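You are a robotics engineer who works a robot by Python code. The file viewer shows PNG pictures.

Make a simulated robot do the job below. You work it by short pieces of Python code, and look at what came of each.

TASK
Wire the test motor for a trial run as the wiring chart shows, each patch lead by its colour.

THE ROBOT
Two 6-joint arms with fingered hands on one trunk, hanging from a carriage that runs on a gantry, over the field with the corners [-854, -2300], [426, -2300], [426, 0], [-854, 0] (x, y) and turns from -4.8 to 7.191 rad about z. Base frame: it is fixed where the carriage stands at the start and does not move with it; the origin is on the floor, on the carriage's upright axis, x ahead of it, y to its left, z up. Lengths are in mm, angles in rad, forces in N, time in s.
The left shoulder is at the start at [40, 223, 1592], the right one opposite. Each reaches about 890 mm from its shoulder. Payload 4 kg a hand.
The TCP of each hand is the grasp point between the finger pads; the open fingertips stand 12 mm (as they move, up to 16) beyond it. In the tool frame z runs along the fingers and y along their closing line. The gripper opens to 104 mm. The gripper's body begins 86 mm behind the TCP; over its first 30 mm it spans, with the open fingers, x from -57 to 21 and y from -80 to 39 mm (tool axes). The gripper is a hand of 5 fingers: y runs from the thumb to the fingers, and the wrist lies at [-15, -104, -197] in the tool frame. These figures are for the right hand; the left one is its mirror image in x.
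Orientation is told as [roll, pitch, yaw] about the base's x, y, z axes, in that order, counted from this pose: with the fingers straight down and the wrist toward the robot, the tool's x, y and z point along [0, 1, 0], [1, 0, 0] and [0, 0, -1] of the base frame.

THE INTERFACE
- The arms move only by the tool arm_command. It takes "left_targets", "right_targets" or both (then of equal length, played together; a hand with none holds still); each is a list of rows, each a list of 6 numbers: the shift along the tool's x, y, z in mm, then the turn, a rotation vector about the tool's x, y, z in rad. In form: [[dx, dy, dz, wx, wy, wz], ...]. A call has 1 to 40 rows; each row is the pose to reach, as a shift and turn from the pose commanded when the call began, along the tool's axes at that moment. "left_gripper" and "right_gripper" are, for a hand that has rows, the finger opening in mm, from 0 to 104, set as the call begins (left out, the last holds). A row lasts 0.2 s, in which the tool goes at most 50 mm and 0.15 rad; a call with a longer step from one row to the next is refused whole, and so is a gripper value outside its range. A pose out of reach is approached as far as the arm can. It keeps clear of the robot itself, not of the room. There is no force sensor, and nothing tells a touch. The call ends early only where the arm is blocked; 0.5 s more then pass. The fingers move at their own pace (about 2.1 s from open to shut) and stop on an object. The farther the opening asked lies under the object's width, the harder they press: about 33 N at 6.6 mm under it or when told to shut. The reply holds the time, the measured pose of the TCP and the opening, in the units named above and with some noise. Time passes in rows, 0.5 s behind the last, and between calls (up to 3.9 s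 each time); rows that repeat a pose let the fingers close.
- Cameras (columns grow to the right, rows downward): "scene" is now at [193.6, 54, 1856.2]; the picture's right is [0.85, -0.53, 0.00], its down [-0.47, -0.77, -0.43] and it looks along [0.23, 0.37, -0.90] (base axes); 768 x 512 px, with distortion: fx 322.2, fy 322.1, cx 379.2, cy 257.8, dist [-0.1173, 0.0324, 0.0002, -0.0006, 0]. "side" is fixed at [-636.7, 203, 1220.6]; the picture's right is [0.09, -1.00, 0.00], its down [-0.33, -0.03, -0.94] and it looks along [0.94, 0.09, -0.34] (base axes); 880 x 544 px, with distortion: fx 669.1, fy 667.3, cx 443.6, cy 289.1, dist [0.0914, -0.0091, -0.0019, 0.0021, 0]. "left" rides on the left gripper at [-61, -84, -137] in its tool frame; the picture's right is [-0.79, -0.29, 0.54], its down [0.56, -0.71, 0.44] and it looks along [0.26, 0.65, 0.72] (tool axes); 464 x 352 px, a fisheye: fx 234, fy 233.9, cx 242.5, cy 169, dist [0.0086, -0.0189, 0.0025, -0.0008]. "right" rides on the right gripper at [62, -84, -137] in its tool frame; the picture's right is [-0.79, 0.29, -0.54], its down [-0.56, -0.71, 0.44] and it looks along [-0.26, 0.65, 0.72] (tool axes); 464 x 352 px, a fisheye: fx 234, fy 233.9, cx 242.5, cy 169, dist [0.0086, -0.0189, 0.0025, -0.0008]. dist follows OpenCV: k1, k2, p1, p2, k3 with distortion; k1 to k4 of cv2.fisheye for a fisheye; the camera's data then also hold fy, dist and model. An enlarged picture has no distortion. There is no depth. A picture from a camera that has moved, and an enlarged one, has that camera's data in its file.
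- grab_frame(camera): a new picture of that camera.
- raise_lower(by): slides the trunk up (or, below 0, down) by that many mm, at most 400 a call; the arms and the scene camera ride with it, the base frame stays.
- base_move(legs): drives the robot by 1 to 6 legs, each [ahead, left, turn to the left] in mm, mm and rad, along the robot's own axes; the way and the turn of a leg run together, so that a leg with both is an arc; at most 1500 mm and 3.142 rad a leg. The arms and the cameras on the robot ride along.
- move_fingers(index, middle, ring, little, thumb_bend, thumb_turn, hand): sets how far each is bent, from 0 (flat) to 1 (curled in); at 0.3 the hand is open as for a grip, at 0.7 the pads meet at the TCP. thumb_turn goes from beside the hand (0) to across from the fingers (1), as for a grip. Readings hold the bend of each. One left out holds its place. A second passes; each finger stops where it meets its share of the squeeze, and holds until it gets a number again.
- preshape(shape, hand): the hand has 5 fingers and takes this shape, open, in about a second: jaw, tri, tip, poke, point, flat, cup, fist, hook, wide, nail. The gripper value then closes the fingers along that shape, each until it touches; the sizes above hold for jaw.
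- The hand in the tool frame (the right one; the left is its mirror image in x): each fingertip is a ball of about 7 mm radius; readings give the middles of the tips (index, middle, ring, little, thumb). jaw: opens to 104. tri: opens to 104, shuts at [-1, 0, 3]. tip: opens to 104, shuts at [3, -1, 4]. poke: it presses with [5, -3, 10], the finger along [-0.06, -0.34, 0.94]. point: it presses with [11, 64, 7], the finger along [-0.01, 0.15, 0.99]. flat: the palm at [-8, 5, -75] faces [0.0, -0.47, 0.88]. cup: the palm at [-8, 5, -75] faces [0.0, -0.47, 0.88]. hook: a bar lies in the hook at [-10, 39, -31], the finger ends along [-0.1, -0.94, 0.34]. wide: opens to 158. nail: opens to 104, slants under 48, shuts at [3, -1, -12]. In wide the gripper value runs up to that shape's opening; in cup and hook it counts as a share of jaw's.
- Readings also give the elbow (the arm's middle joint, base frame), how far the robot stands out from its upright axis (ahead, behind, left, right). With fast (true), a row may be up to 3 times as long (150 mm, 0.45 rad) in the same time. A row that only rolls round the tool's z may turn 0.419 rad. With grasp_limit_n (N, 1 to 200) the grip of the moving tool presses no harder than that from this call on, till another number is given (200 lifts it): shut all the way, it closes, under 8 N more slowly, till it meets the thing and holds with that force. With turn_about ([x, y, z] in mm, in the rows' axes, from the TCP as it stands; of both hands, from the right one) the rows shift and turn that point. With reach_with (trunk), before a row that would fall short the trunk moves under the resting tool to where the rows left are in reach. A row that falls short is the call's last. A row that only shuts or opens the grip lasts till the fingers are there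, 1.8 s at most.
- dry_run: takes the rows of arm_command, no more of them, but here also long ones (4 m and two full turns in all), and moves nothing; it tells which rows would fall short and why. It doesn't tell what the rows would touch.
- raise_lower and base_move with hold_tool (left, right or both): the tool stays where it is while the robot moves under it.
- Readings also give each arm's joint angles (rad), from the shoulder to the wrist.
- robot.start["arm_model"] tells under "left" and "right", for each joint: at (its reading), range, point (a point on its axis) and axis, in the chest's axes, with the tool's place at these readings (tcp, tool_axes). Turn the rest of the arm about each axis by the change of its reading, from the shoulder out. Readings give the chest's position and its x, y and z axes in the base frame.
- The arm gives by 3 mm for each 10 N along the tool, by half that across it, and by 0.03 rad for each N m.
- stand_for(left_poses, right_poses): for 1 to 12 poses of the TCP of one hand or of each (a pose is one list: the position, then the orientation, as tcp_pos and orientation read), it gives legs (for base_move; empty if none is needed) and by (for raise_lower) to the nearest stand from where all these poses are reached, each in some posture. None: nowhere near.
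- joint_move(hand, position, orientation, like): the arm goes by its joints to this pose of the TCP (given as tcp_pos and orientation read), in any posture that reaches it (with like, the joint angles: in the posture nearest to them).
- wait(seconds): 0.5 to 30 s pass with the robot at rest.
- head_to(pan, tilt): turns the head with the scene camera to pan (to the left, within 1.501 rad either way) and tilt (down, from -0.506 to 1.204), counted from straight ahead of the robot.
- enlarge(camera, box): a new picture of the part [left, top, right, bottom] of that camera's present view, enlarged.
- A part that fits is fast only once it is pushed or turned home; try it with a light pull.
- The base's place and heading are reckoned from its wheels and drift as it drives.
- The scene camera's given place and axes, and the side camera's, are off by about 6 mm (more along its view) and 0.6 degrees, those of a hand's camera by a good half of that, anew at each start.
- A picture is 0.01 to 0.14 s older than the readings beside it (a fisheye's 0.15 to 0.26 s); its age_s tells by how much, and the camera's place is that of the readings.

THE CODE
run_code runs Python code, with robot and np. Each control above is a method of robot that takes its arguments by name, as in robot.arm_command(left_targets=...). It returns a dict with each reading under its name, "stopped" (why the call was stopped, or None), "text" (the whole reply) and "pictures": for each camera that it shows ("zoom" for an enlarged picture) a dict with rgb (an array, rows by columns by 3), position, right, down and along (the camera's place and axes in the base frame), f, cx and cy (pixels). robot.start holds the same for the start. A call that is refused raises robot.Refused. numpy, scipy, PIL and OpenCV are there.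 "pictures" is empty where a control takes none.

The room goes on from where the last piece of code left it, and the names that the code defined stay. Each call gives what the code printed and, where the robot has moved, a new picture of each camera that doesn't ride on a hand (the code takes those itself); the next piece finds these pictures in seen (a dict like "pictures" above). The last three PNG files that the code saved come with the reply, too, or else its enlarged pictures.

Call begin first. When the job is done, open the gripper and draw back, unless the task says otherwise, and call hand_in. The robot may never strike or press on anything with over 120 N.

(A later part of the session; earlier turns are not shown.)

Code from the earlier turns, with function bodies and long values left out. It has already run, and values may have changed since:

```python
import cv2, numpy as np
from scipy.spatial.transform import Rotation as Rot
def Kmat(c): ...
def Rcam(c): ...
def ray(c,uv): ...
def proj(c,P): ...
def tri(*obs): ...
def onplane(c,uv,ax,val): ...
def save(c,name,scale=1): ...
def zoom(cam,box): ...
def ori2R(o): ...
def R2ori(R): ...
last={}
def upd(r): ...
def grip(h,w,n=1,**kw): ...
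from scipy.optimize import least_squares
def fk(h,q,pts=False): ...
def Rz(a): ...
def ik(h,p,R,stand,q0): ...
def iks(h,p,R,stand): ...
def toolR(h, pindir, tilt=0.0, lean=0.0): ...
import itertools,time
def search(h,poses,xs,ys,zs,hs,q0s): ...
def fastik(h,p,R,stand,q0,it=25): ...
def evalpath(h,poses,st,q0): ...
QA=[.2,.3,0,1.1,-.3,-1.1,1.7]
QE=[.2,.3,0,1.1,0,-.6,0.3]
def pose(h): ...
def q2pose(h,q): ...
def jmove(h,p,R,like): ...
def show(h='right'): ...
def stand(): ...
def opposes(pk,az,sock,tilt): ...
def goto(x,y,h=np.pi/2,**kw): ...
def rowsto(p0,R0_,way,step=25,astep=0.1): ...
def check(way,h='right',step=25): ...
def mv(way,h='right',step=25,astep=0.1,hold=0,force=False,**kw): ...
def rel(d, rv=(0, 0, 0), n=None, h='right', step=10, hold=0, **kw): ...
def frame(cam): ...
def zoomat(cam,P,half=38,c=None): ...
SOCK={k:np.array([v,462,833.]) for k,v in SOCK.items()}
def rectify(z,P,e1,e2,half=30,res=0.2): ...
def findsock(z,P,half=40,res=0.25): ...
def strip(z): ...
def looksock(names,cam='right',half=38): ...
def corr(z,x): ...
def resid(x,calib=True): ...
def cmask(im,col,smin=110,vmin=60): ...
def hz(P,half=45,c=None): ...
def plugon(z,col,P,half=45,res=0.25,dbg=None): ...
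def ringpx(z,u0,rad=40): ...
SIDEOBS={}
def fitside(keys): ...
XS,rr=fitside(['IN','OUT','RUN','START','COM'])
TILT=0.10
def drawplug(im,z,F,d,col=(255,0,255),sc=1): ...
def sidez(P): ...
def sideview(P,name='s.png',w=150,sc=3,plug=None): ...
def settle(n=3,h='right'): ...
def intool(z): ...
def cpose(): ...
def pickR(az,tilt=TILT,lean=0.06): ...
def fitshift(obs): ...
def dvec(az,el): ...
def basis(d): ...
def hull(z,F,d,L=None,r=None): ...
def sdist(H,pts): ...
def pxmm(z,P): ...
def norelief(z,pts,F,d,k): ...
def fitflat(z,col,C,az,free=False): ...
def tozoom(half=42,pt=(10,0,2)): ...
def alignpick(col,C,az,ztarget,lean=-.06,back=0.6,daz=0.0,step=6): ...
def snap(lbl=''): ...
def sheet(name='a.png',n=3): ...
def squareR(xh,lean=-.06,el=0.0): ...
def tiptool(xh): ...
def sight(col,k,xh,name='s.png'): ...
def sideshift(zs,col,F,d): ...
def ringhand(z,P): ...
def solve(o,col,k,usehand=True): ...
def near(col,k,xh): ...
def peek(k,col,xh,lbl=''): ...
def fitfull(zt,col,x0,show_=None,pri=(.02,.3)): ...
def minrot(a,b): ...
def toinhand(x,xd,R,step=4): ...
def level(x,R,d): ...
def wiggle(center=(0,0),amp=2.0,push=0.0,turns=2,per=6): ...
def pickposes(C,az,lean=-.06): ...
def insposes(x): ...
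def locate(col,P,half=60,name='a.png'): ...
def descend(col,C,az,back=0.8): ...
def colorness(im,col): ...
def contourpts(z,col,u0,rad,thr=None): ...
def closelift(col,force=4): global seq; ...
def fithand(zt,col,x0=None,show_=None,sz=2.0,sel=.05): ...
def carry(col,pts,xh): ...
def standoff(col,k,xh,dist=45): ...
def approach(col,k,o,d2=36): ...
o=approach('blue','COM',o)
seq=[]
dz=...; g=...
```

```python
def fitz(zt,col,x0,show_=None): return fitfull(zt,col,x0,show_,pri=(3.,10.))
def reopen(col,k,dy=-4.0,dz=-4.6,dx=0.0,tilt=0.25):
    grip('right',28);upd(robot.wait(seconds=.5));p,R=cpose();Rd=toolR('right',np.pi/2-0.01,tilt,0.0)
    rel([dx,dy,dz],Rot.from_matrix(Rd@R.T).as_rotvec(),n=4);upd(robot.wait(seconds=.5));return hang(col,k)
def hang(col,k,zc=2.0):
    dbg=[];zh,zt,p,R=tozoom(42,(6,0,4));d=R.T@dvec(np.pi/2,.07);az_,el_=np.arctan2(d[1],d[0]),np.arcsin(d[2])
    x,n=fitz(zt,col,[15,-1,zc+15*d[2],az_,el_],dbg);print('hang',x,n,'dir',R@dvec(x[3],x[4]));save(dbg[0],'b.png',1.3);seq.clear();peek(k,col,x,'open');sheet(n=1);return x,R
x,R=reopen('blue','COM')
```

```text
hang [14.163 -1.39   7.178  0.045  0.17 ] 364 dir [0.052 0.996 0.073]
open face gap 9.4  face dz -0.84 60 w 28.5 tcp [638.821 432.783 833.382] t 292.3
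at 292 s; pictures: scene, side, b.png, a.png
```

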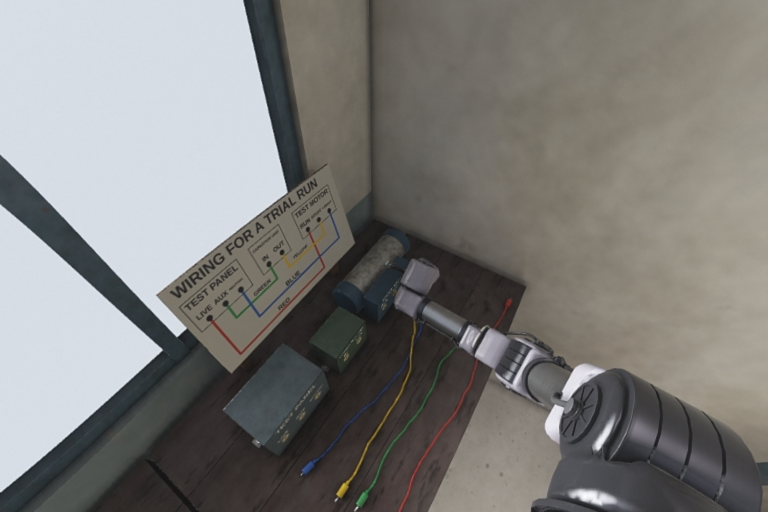

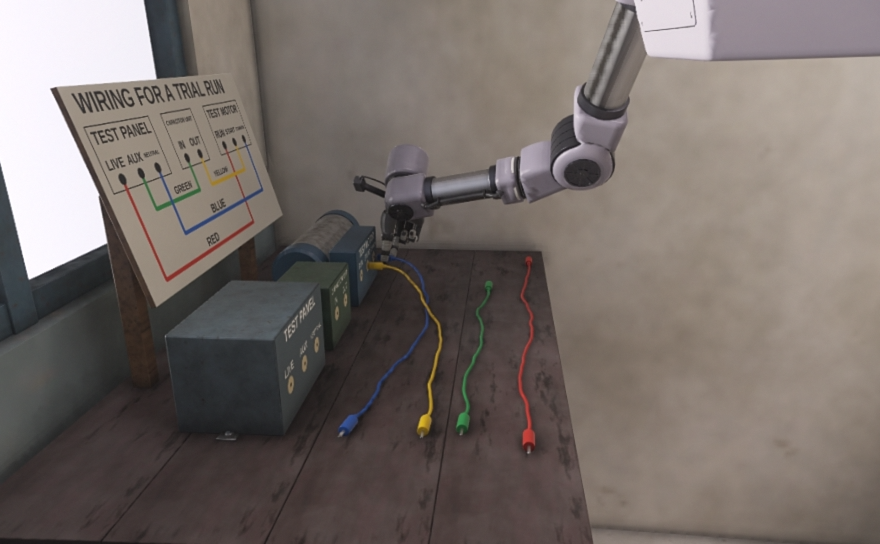

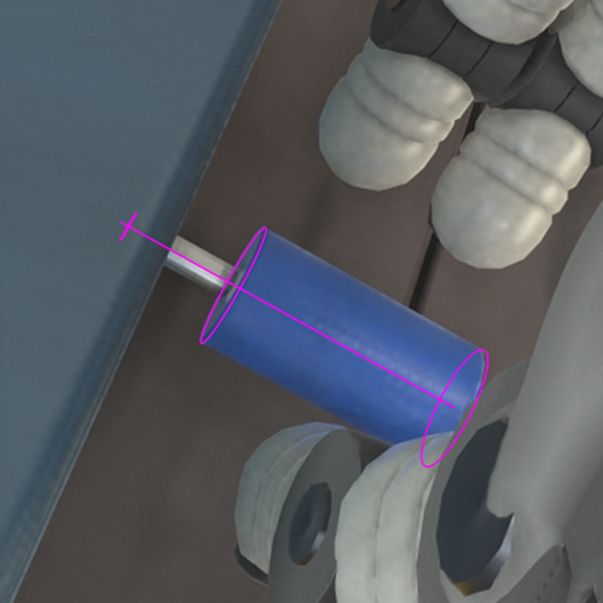

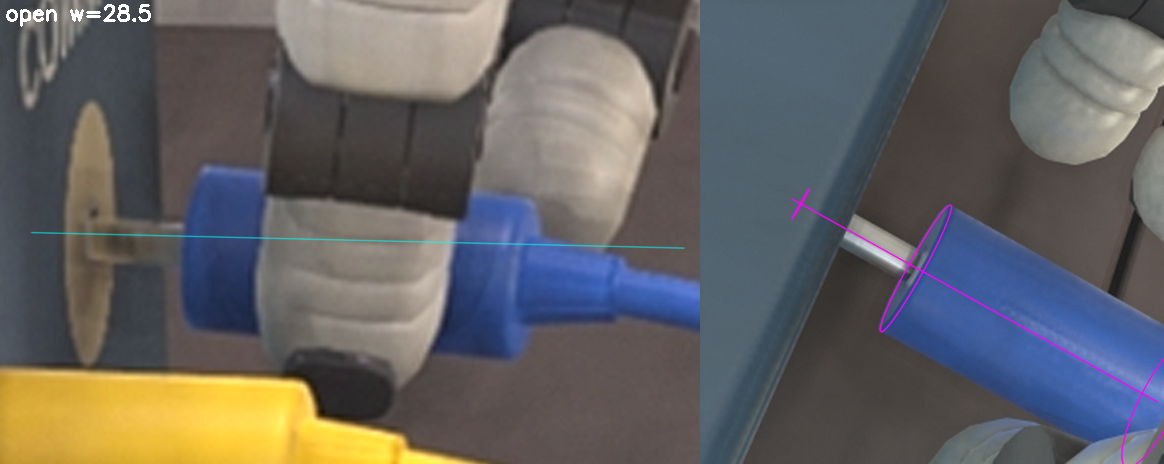

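```python
rel([-0.6,0,-4.0]);upd(robot.wait(seconds=.5));x,R=hang('blue','COM')
grip('right',0,n=3,grasp_limit_n=4);peek('COM','blue',x,'4N')
dbg=[];zh,zt,p,R=tozoom(42,(6,0,4));x,n=fitz(zt,'blue',x,dbg);print(x,n,R@dvec(x[3],x[4]),last['right_fingertips']);sheet(n=1)
```

```text
hang [15.071 -1.451  3.449  0.05   0.178] 392 dir [0.057 0.996 0.065]
open face gap 9.4  face dz -0.89 60 w 28.5 tcp [636.94  433.261 830.465] t 293.3
4N face gap 9.8  face dz -1.05 61 w 9.8 tcp [636.699 433.09  830.145] t 295.0
[14.378  0.152  6.071  0.136  0.33 ] 289 [ 0.136  0.987 -0.089] [[5.0, 10.3, 4.8], [-10.2, 8.6, 3.8], [-25.1, -7.3, -58.3], [-42.6, -9.9, -64.2], [0.2, -16.1, 2.9]]
at 295 s; pictures: scene, side, b.png, a.png
```

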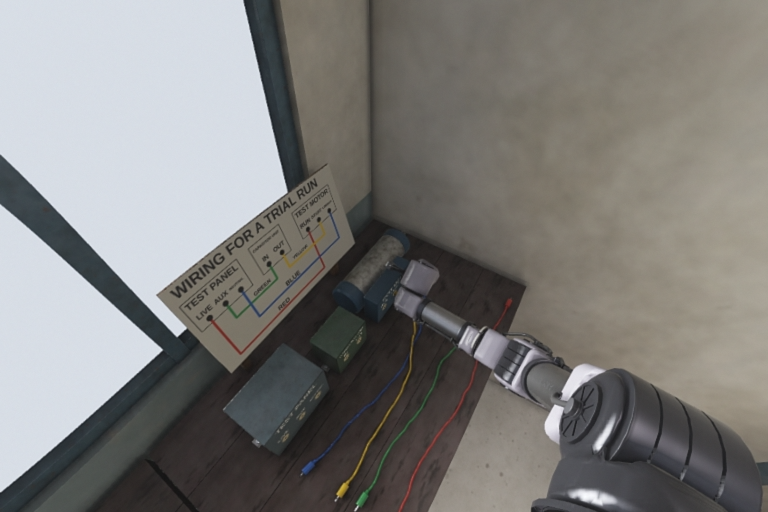

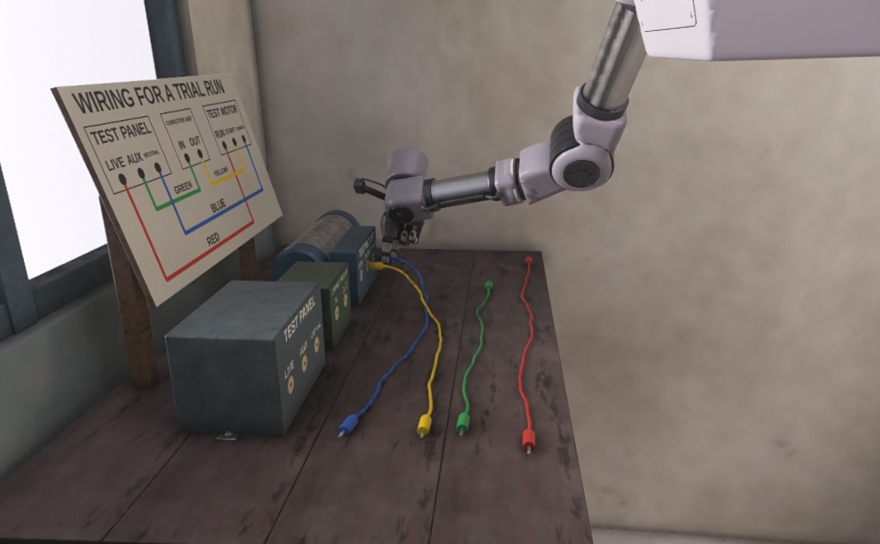

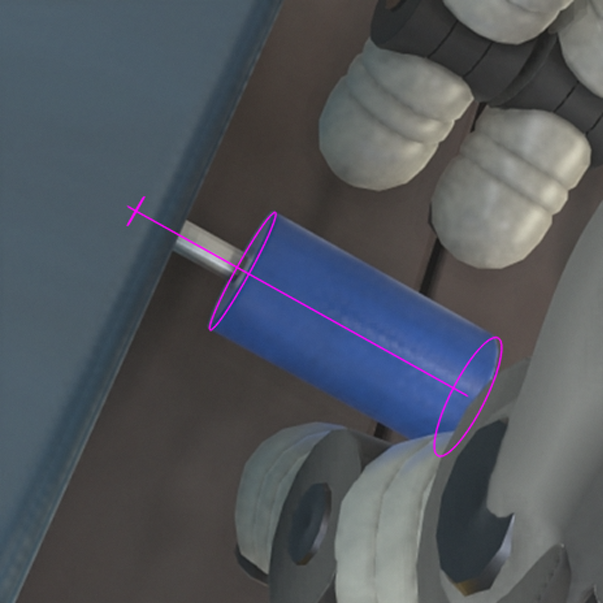

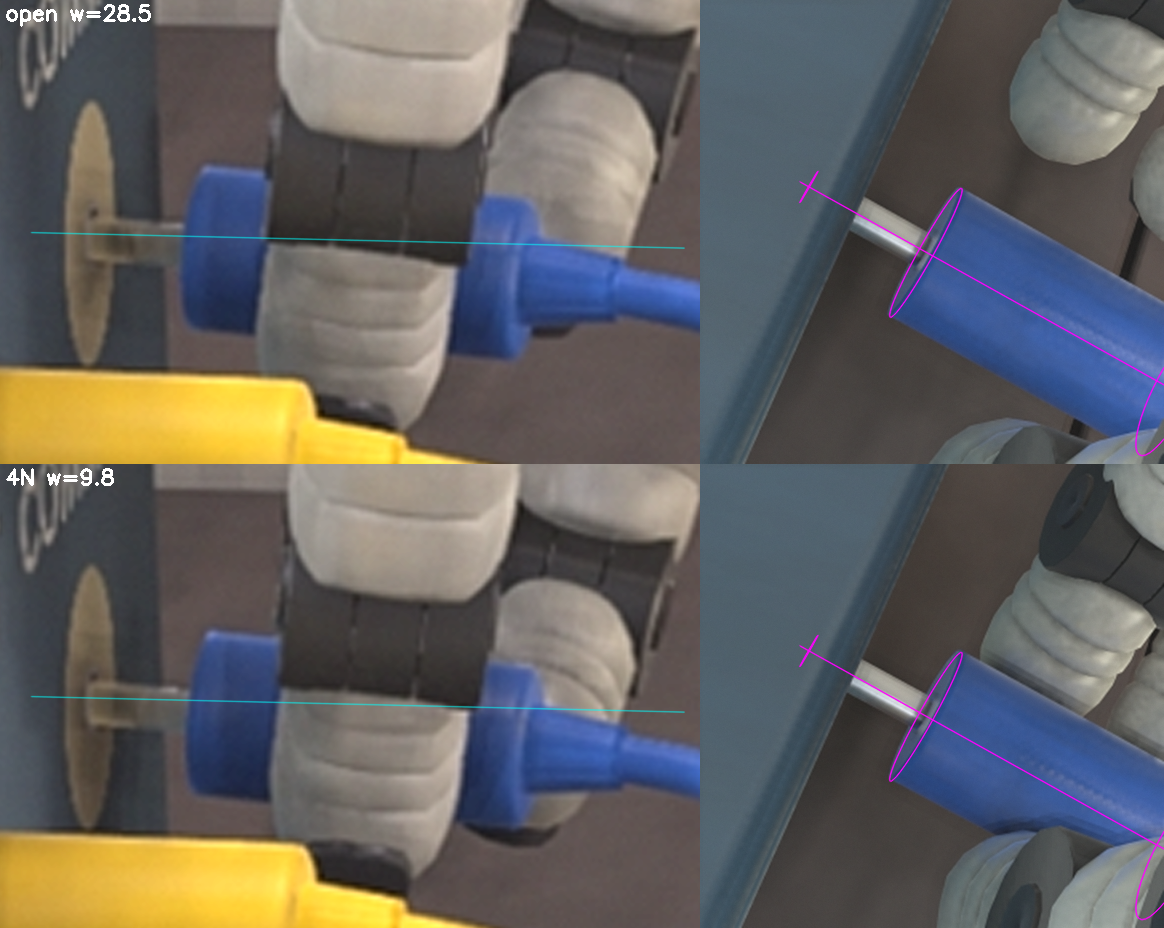

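```python
def sheetside(name='a.png',n=2):
    s=[a[:,:700] for a in seq];s+= [np.zeros_like(s[0])]*(-len(s)%n);save(np.vstack([np.hstack(s[i:i+n]) for i in range(0,len(s),n)]),name)
def pushin(col,k,x,plan):
    tot=0
    for c,amp,pu in plan:
        wiggle(c,amp,pu,turns=1 if amp<1.4 else 2);tot+=pu;g,dz=peek(k,col,x,'+%g'%tot)
        if g<0.5: break
    return tot
x=np.array([15.07,-1.45,3.45,.05,.178]);seq=[];level(x,R,[0.045,0.996,0.07]);peek('COM','blue',x,'level')
grip('right',0,n=1,grasp_limit_n=18);pushin('blue','COM',x,[((-.3,.5),1.0,6),((-.7,.7),1.5,5),((-.5,.5),2.0,3)]);sheetside()
```

```text
level [1.258 0.05  1.957] [-0.07   0.     0.045]
level face gap 10.2  face dz 0.25 59 w 8.0 tcp [639.017 432.561 832.412] t 296.0
+6 face gap 6.3  face dz 0.77 55 w 6.6 tcp [639.56  436.137 833.367] t 298.6
+11 face gap 5.1  face dz 0.09 63 w 6.6 tcp [638.438 439.255 831.568] t 301.7
+14 face gap 2.8  face dz 0.07 51 w 6.4 tcp [638.286 442.259 832.248] t 304.7
at 305 s; pictures: scene, side, a.png
```

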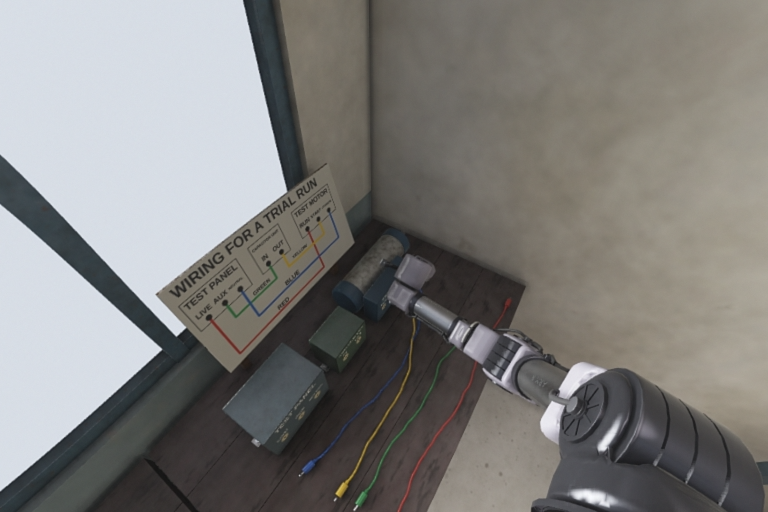

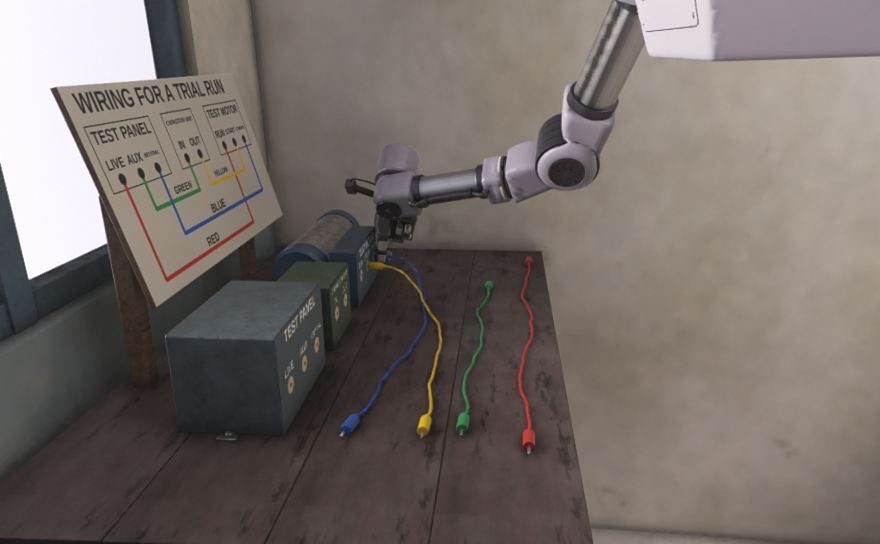

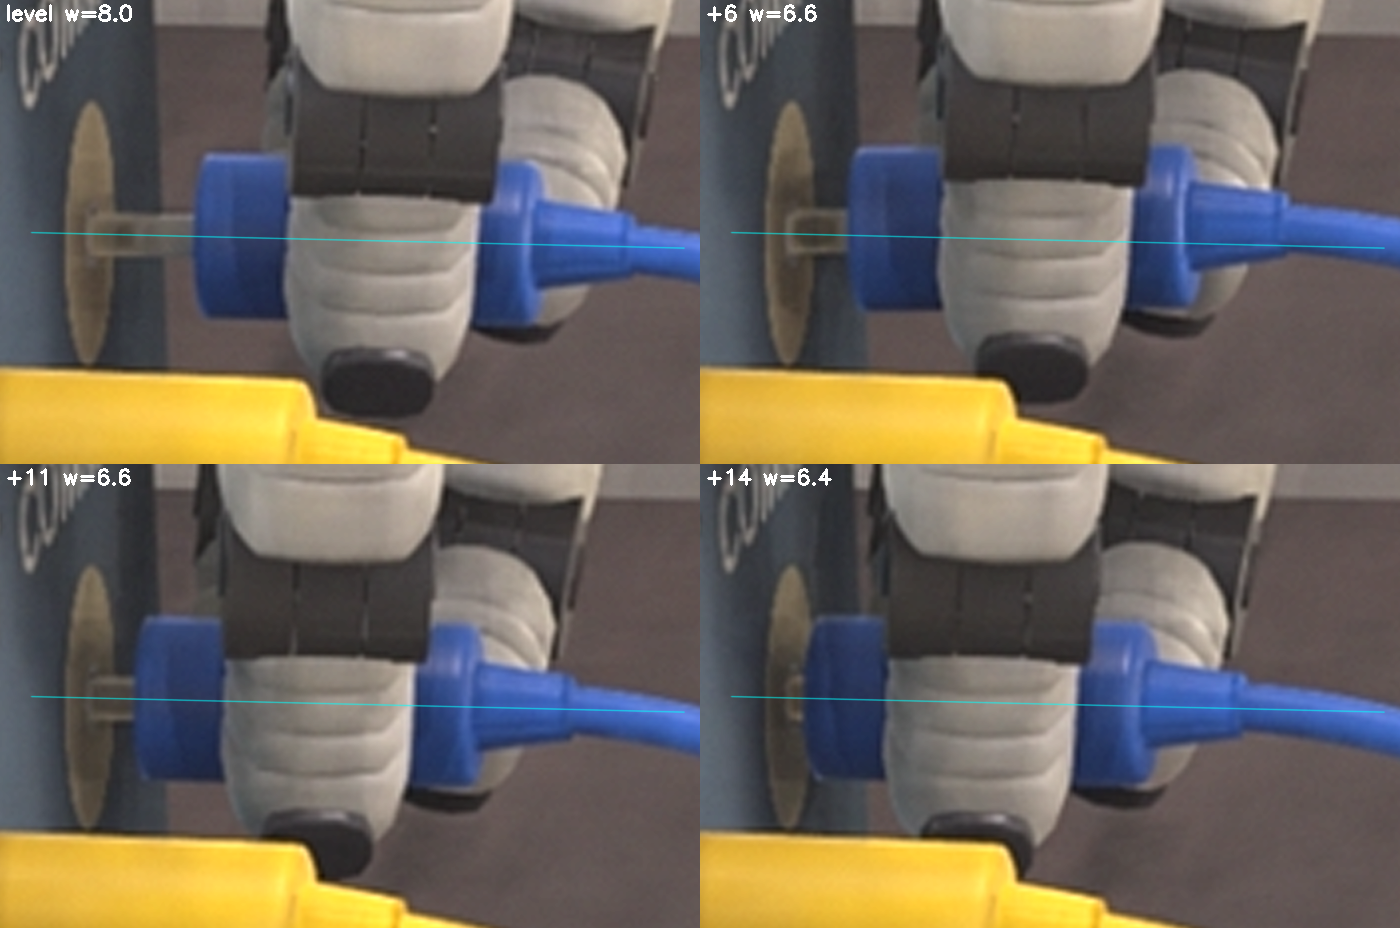

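```python
seq=[];pushin('blue','COM',x,[((-.4,.2),2.0,2),((-.3,0),2.0,1.5),((0,0),2.0,1)]);sheetside();show()
```

```text
+2 face gap 0.4  face dz 0.12 46 w 6.4 tcp [639.331 444.514 831.745] t 307.5
right [639.0, 444.9, 831.2] [0.17, -0.001, 0.041] w 6.4 q [0.161, 0.555, 0.0, 1.145, -0.096, -1.112, 1.58] st [  -0.6     -3.4   1355.8      1.566] t 307.5
at 308 s; pictures: scene, side, a.png
```

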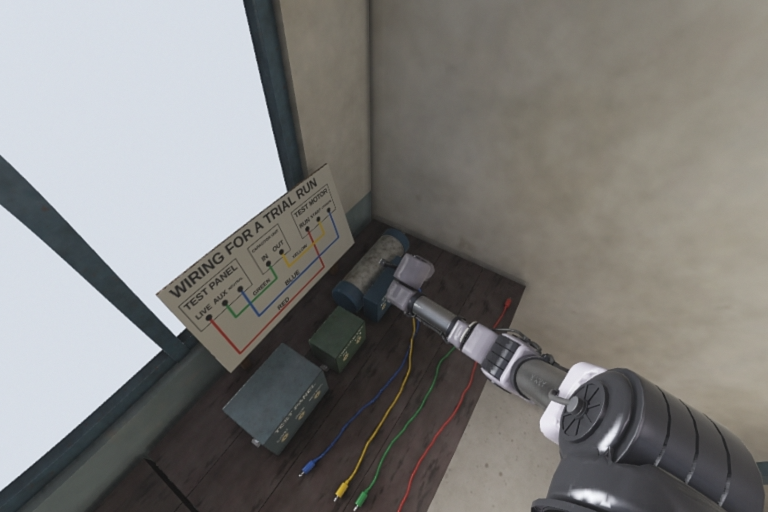

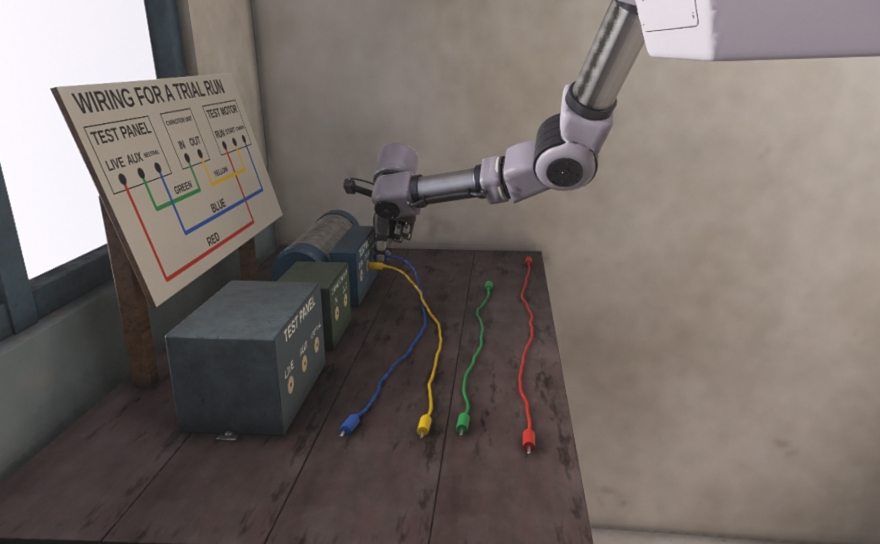

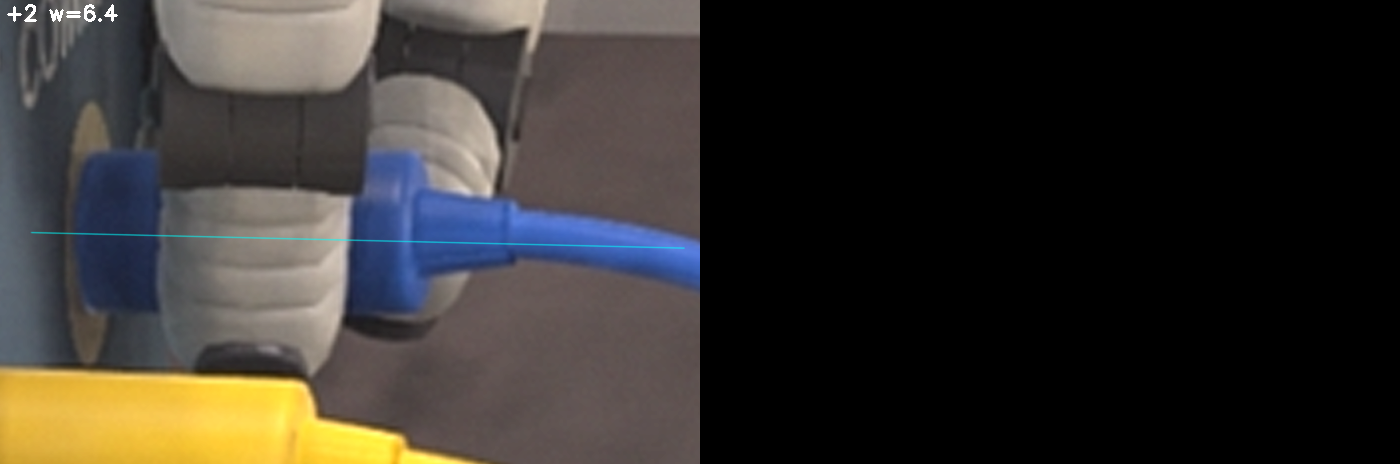

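```python
def finish(col,k,x,last_push=1.0):
    seq.clear()
    if last_push: wiggle((0,-.3),1.5,last_push,turns=1);peek(k,col,x,'last')
    rel([0,-4.5,0],step=2.5);grip('right',0,n=3,grasp_limit_n=2);rel([0,-4,0],step=1.5);peek(k,col,x,'pull')
    grip('right',28);rel([0,-6,22],step=8);rel([0,-25,25]);upd(robot.wait(seconds=.5));look(k,col);sheetside()
def look(k,col):
    zs=sidez(SOCK[k]+[0,-15,0]);zo,uo=SIDEOBS[k];oo,dd=ray(corr(zo,XS),uo);S=oo+dd*((SOCK[k][0]-oo[0])/dd[0]);kk=pxmm(zs,S);sc=12/kk;d=np.array([0,1.,0])
    pts=contourpts(zs,col,proj(zs,S-14*d),24*kk,thr=.45 if col=='yellow' else None);best=None
    def f(y): dd_=dvec(np.pi/2,y[2]);return sdist(hull(zs,S+[0,-y[0],y[1]],dd_),pp)/kk
    pp=norelief(zs,pts,S-d,d,kk);y=least_squares(f,[1,0,0],loss='cauchy',f_scale=.25,x_scale=[1,1,.05]).x
    im=cv2.resize(zs['rgb'],None,fx=sc,fy=sc,interpolation=cv2.INTER_CUBIC);im=np.clip(im*1.5,0,255).astype(np.uint8)
    u=(proj(zs,S+[0,5,0])+.5)*sc-.5;x0,y0=int(u[0]-30),int(u[1]-232);im=np.pad(im,((500,500),(500,700),(0,0)))[y0+500:y0+964,x0+500:x0+1200].copy()
    cv2.putText(im,f"{k} gap {y[0]:.1f}",(5,20),0,.7,(255,255,255),2);seq.append(im);print(k,col,'gap %.2f dz %.2f tilt %.3f'%tuple(y),int((np.abs(f(y))<.3).sum()));return y
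finish('blue','COM',x);look('START','yellow');sheetside()
```

```text
last face gap 0.4  face dz 0.03 48 w 6.5 tcp [639.164 444.77  831.445] t 309.0
pull face gap 0.3  face dz 0.40 49 w 8.8 tcp [636.926 443.345 831.102] t 311.6
COM blue gap 0.40 dz 0.17 tilt 0.007 172
START yellow gap 0.38 dz -0.14 tilt 0.017 189
at 316 s; pictures: scene, side, a.png
```

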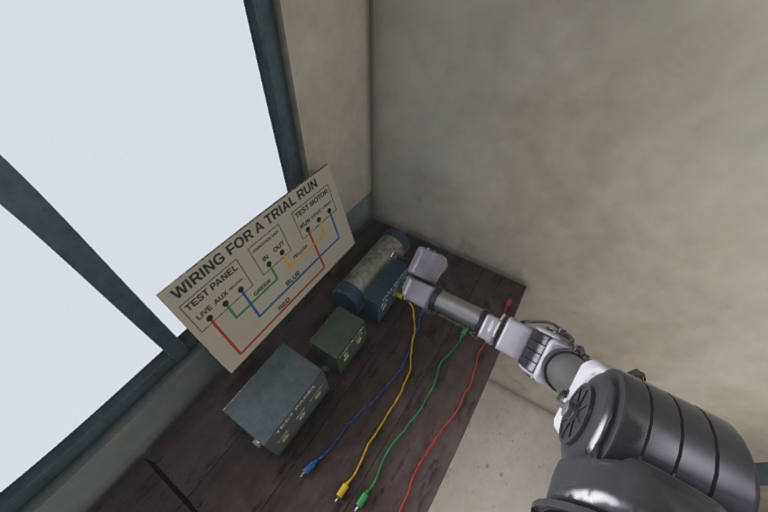

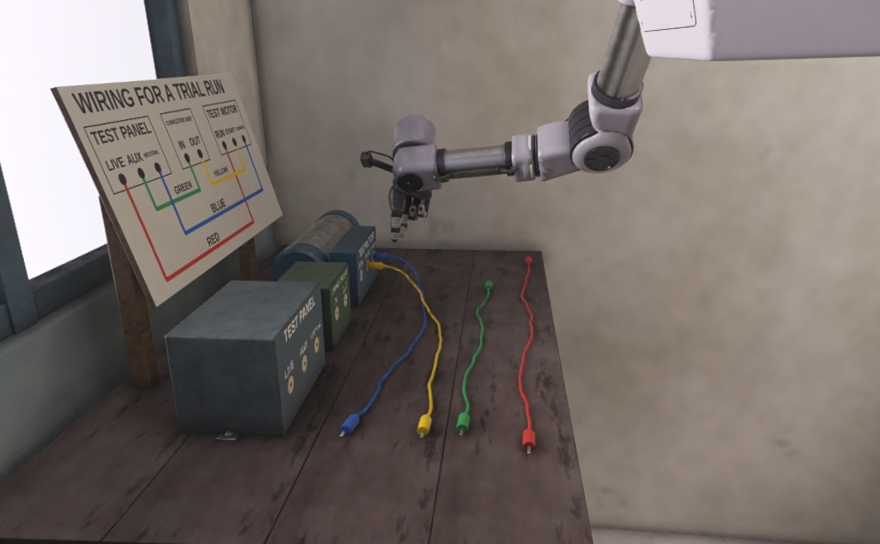

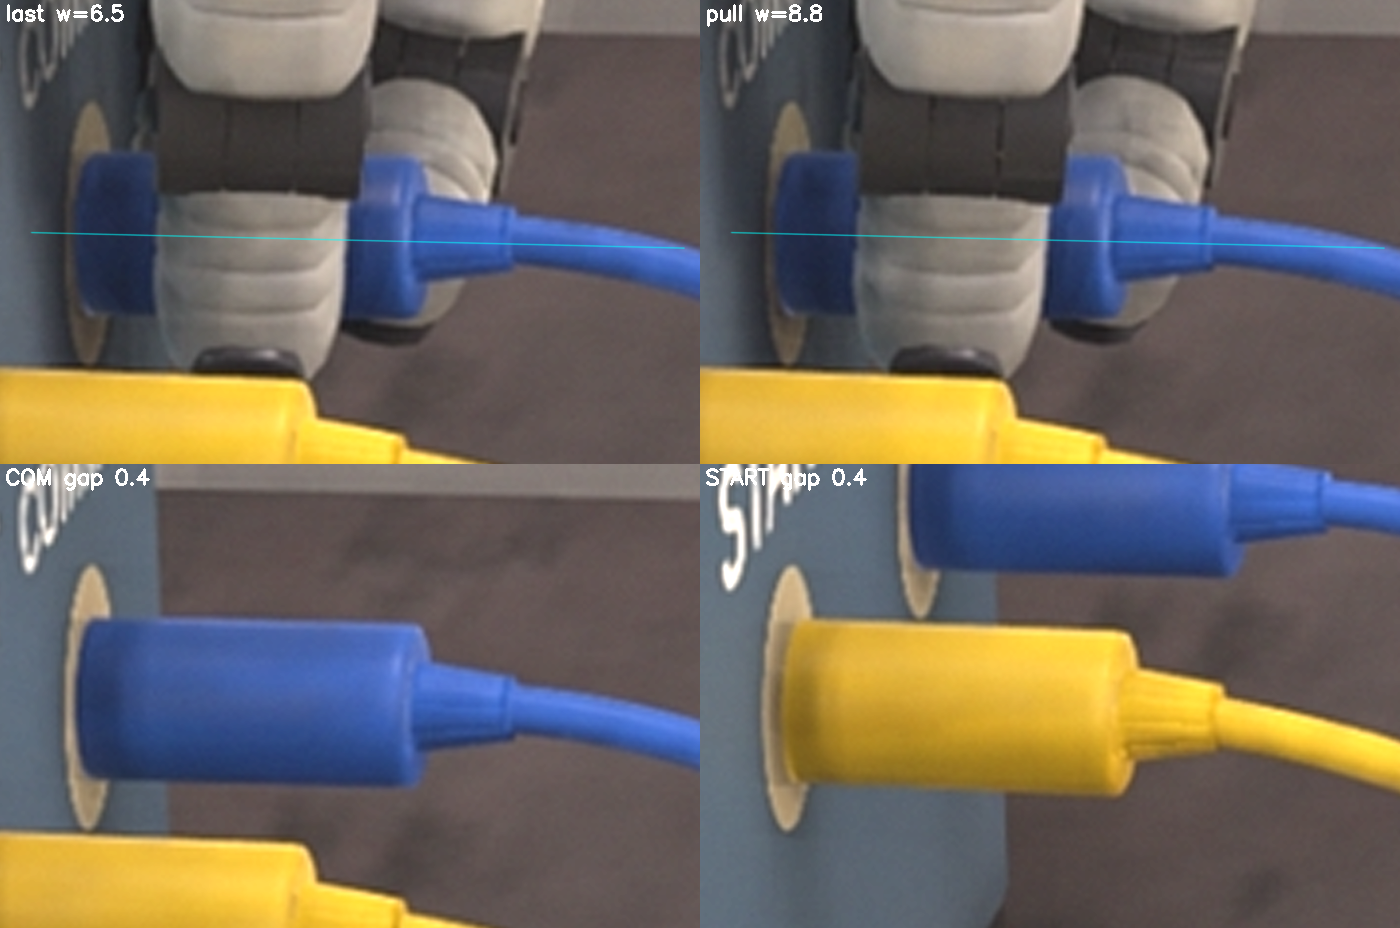

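```python
sdn=corr(frame('side'),XS)
for nm,u in (('blueL',(350,424)),('yelL',(424,425)),('grL',(463,422)),('redL',(528,439))): print(nm,onplane(sdn,u,2,793))
def fullop(C,az,sx):
    P=insposes(sx)[::-1]
    for s in (.2,.4,.6,.8,1):
        P.append((np.array([sx,370,810])*(1-s)+s*np.array([C[0],C[1],810]),toolR('right',np.pi/2*(1-s)+az*s,TILT,-.06)))
    P.append(([C[0],C[1],791],pickR(az,lean=-.06)));return P
t0=time.time()
for nm,C_,az_,sx in [('BL',[80,385],np.pi-.25,208),('YL',[80,290],np.pi,387)]:
    res=search('right',fullop(C_,az_,sx),np.arange(-550,-49,50),[-3,-100],[1250,1300,1357,1420],[1.565],[QA,QE])
    print(nm)
    for a in res[:5]: print('  ',a[0],np.array(a[1]),a[2][0],a[2][-1])
print(time.time()-t0)
```

```text
blueL [ 77.704 381.943 793.   ]
yelL [ 82.799 291.824 793.   ]
grL [ 93.816 245.066 793.   ]
redL [ 63.156 167.164 793.   ]
BL
   0.67 [-400.    -100.    1300.       1.565] [ 0.478  0.433  0.     0.977 -0.24  -1.21   1.533] [-0.041  0.562  0.     1.582  0.449 -0.834  0.326]
   0.67 [-400.    -100.    1300.       1.565] [ 0.478  0.433  0.     0.976 -0.24  -1.21   1.533] [-0.041  0.562  0.     1.582  0.449 -0.834  0.326]
   0.65 [-350.    -100.    1357.       1.565] [ 0.451  0.322  0.     0.888 -0.369 -1.123  1.648] [-0.017  0.372  0.     1.471  0.293 -0.753  0.277]
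   0.65 [-350.    -100.    1357.       1.565] [ 0.451  0.322  0.     0.888 -0.369 -1.123  1.648] [-0.017  0.372  0.     1.471  0.293 -0.753  0.277]
   0.64 [-300.    -100.    1357.       1.565] [ 0.401  0.241  0.     1.004 -0.437 -1.209  1.676] [-0.03   0.255  0.     1.531  0.153 -0.796  0.309]
YL
   0.5 [-200.    -100.    1357.       1.565] [ 0.493  0.363  0.     0.794 -0.339 -1.059  1.629] [-0.305  0.097  0.     1.857  0.181 -0.843  0.018]
   0.5 [-200.    -100.    1357.       1.565] [ 0.493  0.363  0.     0.794 -0.339 -1.059  1.629] [-0.305  0.097  0.     1.857  0.181 -0.843  0.018]
   0.46 [-250.      -3.    1357.       1.565] [ 0.151  0.548  0.     1.165 -0.108 -1.125  1.638] [-0.615  0.325  0.     1.989  0.265 -0.645  0.161]
   0.46 [-250.      -3.    1357.       1.565] [ 0.151  0.548  0.     1.165 -0.108 -1.125  1.638] [-0.615  0.325  0.     1.989  0.265 -0.645  0.161]
   0.46 [-200.      -3.    1420.       1.565] [ 0.168  0.402  0.     1.023 -0.287 -1.012  1.733] [-0.526  0.093  0.     1.793  0.216 -0.561 -0.039]
2.9897282123565674
at 316 s; pictures: none, as the robot has not moved
```

```python
mv([([500,350,920],toolR('right',np.pi/2,0.3))]);goto(-290,-60);show()
mv([([200,310,900],toolR('right',np.pi/2+.3,0.35))],hold=1);upd(robot.wait(seconds=.5))
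obs=looksock(['LIVE','AUX','NEU','IN','OUT']);print([o[0] for o in obs],fitshift(obs))
mv([([130,330,880],toolR('right',np.pi/2+.6,0.3))],hold=1);upd(robot.wait(seconds=.5))
obs2=looksock(['LIVE','AUX','NEU','IN','OUT']);print([o[0] for o in obs2],fitshift(obs2),fitshift(obs+obs2))
C,az=locate('blue',[80,382]);save(frame('right'),'r.png',2)
```

```text
right [210.6, 288.4, 921.7] [0.295, 0.006, -0.005] w 27.2 q [-0.353, 0.576, 0.0, 2.04, -0.155, -1.531, 1.918] st [-288.2    -63.5   1358.       1.567] t 320.3
['LIVE', 'AUX', 'NEU', 'IN', 'OUT'] (array([-0.455,  2.436, -2.33 ]), array([0.429, 0.119, 0.382, 0.829, 0.994]))
['LIVE', 'AUX', 'NEU', 'IN', 'OUT'] (array([-2.016,  1.66 , -2.546]), array([0.421, 0.155, 0.363, 0.854, 0.999])) (array([-0.921,  2.396, -2.873]), array([0.857, 0.503, 0.301, 0.472, 1.699, 0.634, 0.897, 0.992, 1.184, 1.039]))
blue [ 69.659 383.786   2.944] 0.96
at 324 s; pictures: scene, side, a.png, r.png
```

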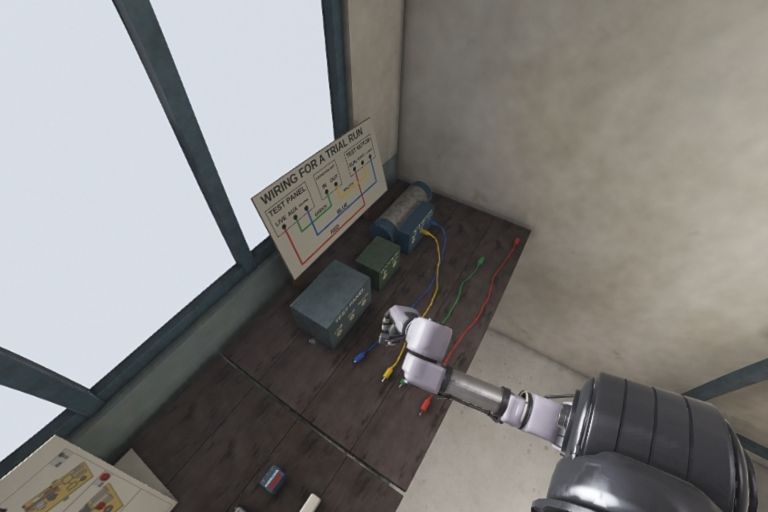

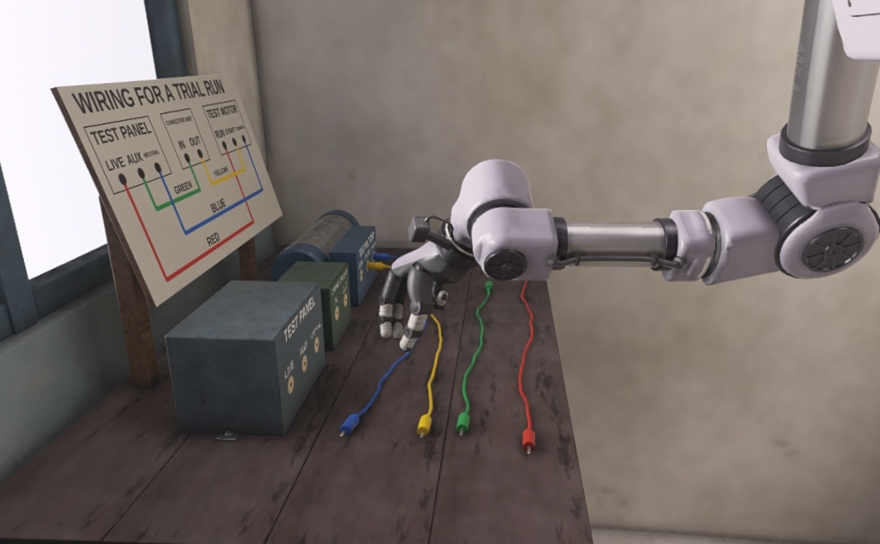

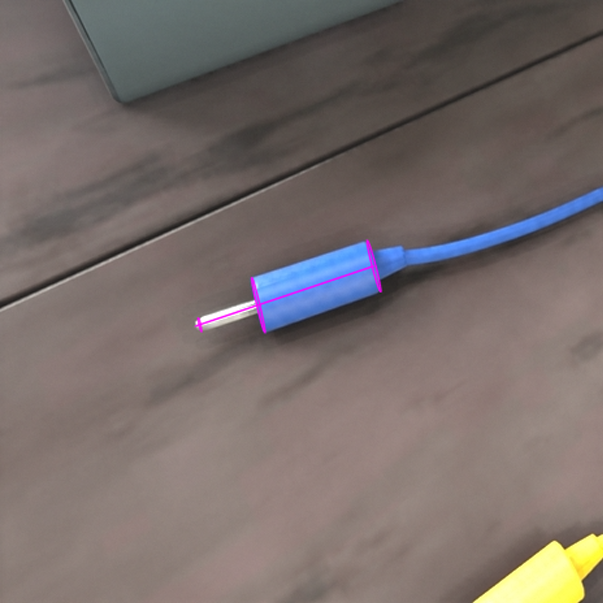

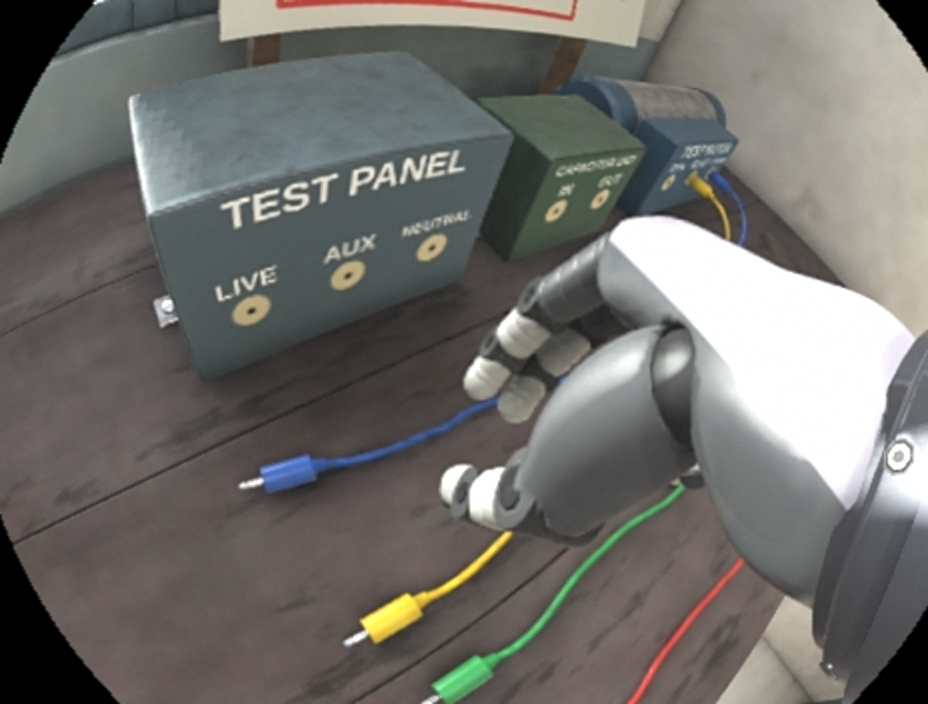

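```python
for k in ('LIVE','AUX','NEU','IN','OUT'):
    zo,uo=SIDEOBS[k];oo,dd=ray(corr(zo,XS),uo);xk=SOCK[k][0]-2;print(k,oo+dd*((xk-oo[0])/dd[0]));SOCK[k]=oo+dd*((xk-oo[0])/dd[0])
way=[([C[0],C[1],835],pickR(az,lean=-.06)),([C[0],C[1],808],pickR(az,lean=-.06))]
print(check(way));grip('right',27);mv(way,step=15,astep=.09,hold=1);upd(robot.wait(seconds=.5));show()
C,az=descend('blue',C,az,back=1.0)
```

```text
LIVE [ 86.344 454.694 839.189]
AUX [146.344 455.312 838.431]
NEU [206.344 455.751 837.795]
IN [326.344 456.628 836.834]
OUT [385.353 456.765 836.791]
(np.float64(0.5415084480725538), array([-0.332,  0.38 ,  0.   ,  1.972, -0.121, -1.072,  1.226]))
off by [ 2.741 -0.086 -1.4  ] 0.003223259599894681 t: 327.1
left_tcp_pos: [-521.7, -447.9, 611.7]
left_orientation: [-0.061, 0.991, 1.552]
left_grip_width: 103.6
left_shape: jaw
left_bend: [0.3, 0.3, 0.3, 0.3, 0.3, 0.98]
left_fingertips: [[-11.1, 57.5, 3.8], [10.2, 59.2, 4.4], [31.3, 58.8, -0.4], [54.6, 55.1, -17.9], [-0.2, -59.4, 1.9]]
left_joint a
right [72.3, 383.7, 806.7] [0.099, -0.063, 1.374] w 26.5 q [-0.161, 0.267, 0.0, 1.716, 0.166, -0.84, 0.3] st [-288.6    -63.7   1358.       1.567] t 327.6
plug [ 69.397 383.55    2.944] 0.87 move [-1.951  0.436 -7.126]
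plug [ 69.448 384.063   2.946] 0.79 move [ 0.697 -0.422 -7.866]
tcp [ 69.215 383.222 792.56 ] plug centre: along -0.1 across 0.5 0.86
at 330 s; pictures: scene, side, b.png, s.png
```

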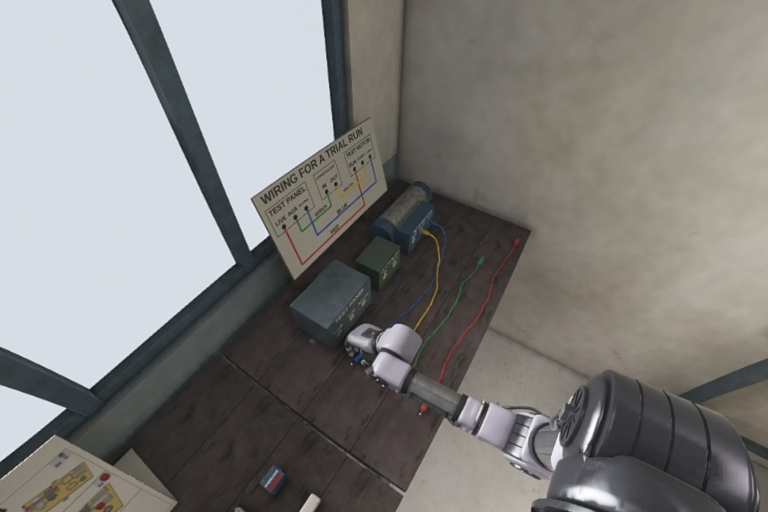

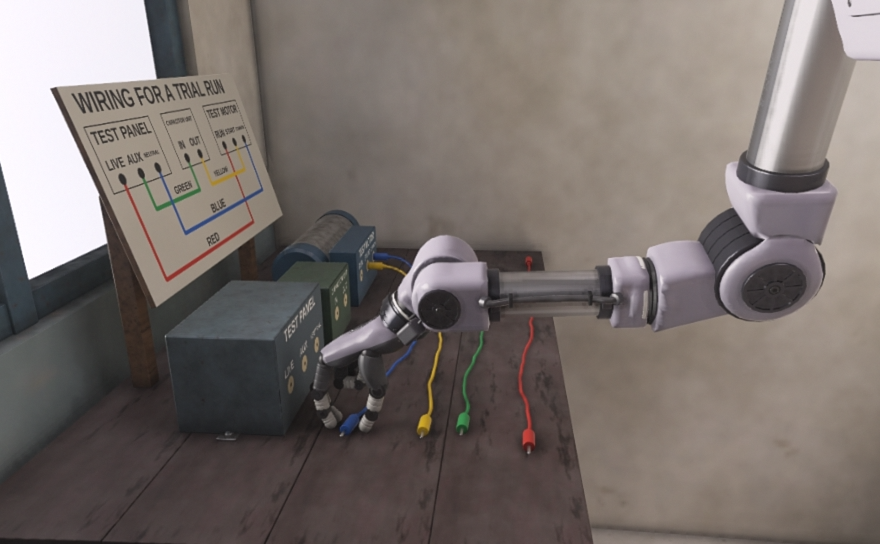

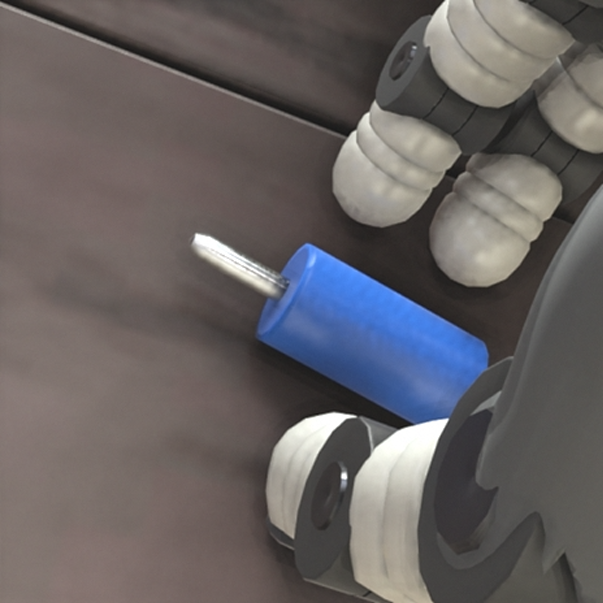

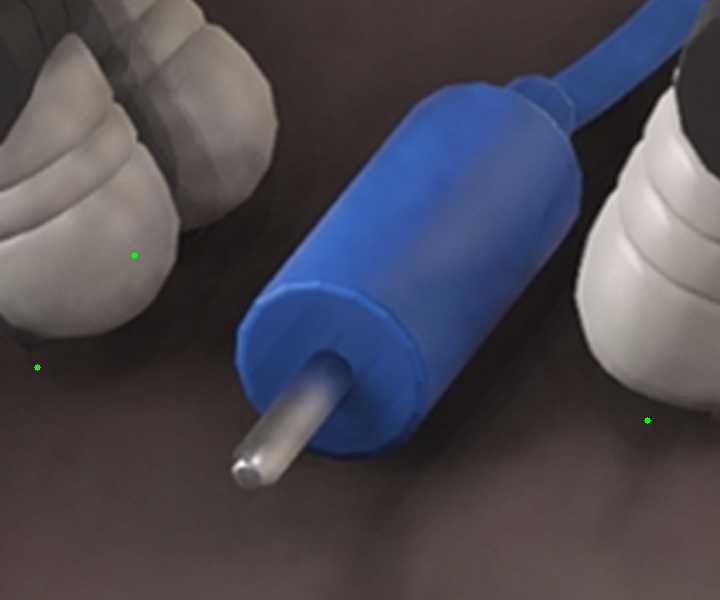

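```python
zraw=zoomat('side',C,73);zs=sidez(C);u=(proj(zs,C)*3).astype(int);upin=(np.array([248,470])+u-360+.5)/3-.5
extra=[(strip(zraw),proj(zs,onplane(zs,upin,2,790))+np.array([zraw['cx']-zs['cx'],zraw['cy']-zs['cy']]),np.r_[C[:2]+27.6*dvec(az,0)[:2],790])]
xs={'LIVE':87.2,'AUX':147.2,'NEU':207.2,'IN':327,'OUT':387,'RUN':516,'START':576,'COM':636}
for k in xs: SOCK[k]=np.array([xs[k],459.3,832.8])
def f(x):
    r=[]
    for z_,u_,P_ in [(SIDEOBS[k][0],SIDEOBS[k][1],SOCK[k]) for k in xs]+extra:
        o_,d_=ray(corr(z_,x),u_);r+=list(np.cross(P_-o_,d_))
    return np.r_[r,x[:3]/np.array([8,8,12])*.5,x[3:]/.012*.5]
s=least_squares(f,np.zeros(6),x_scale=[1,1,1,.002,.002,.002]);print(s.x,np.linalg.norm(s.fun[:-6].reshape(-1,3),axis=1));XS=s.x
xh=closelift('blue');sideview(C,w=150);
```

```text
[ 2.894  0.29   0.927  0.    -0.002  0.016] [0.082 0.196 0.227 0.192 0.216 0.138 0.124 0.107 0.499]
(array([12.862, -1.318,  4.134, -0.001,  0.08 ]), 312) 7.3
[12.792 -1.241  4.532 -0.001  0.092] 311 7.3 [  5.7   9.8   5.4  -9.7   9.6   3.5   0.4 -14.9   2.8] [ 68.684 384.25  802.66 ]
at 334 s; pictures: scene, side, b.png, s.png
```

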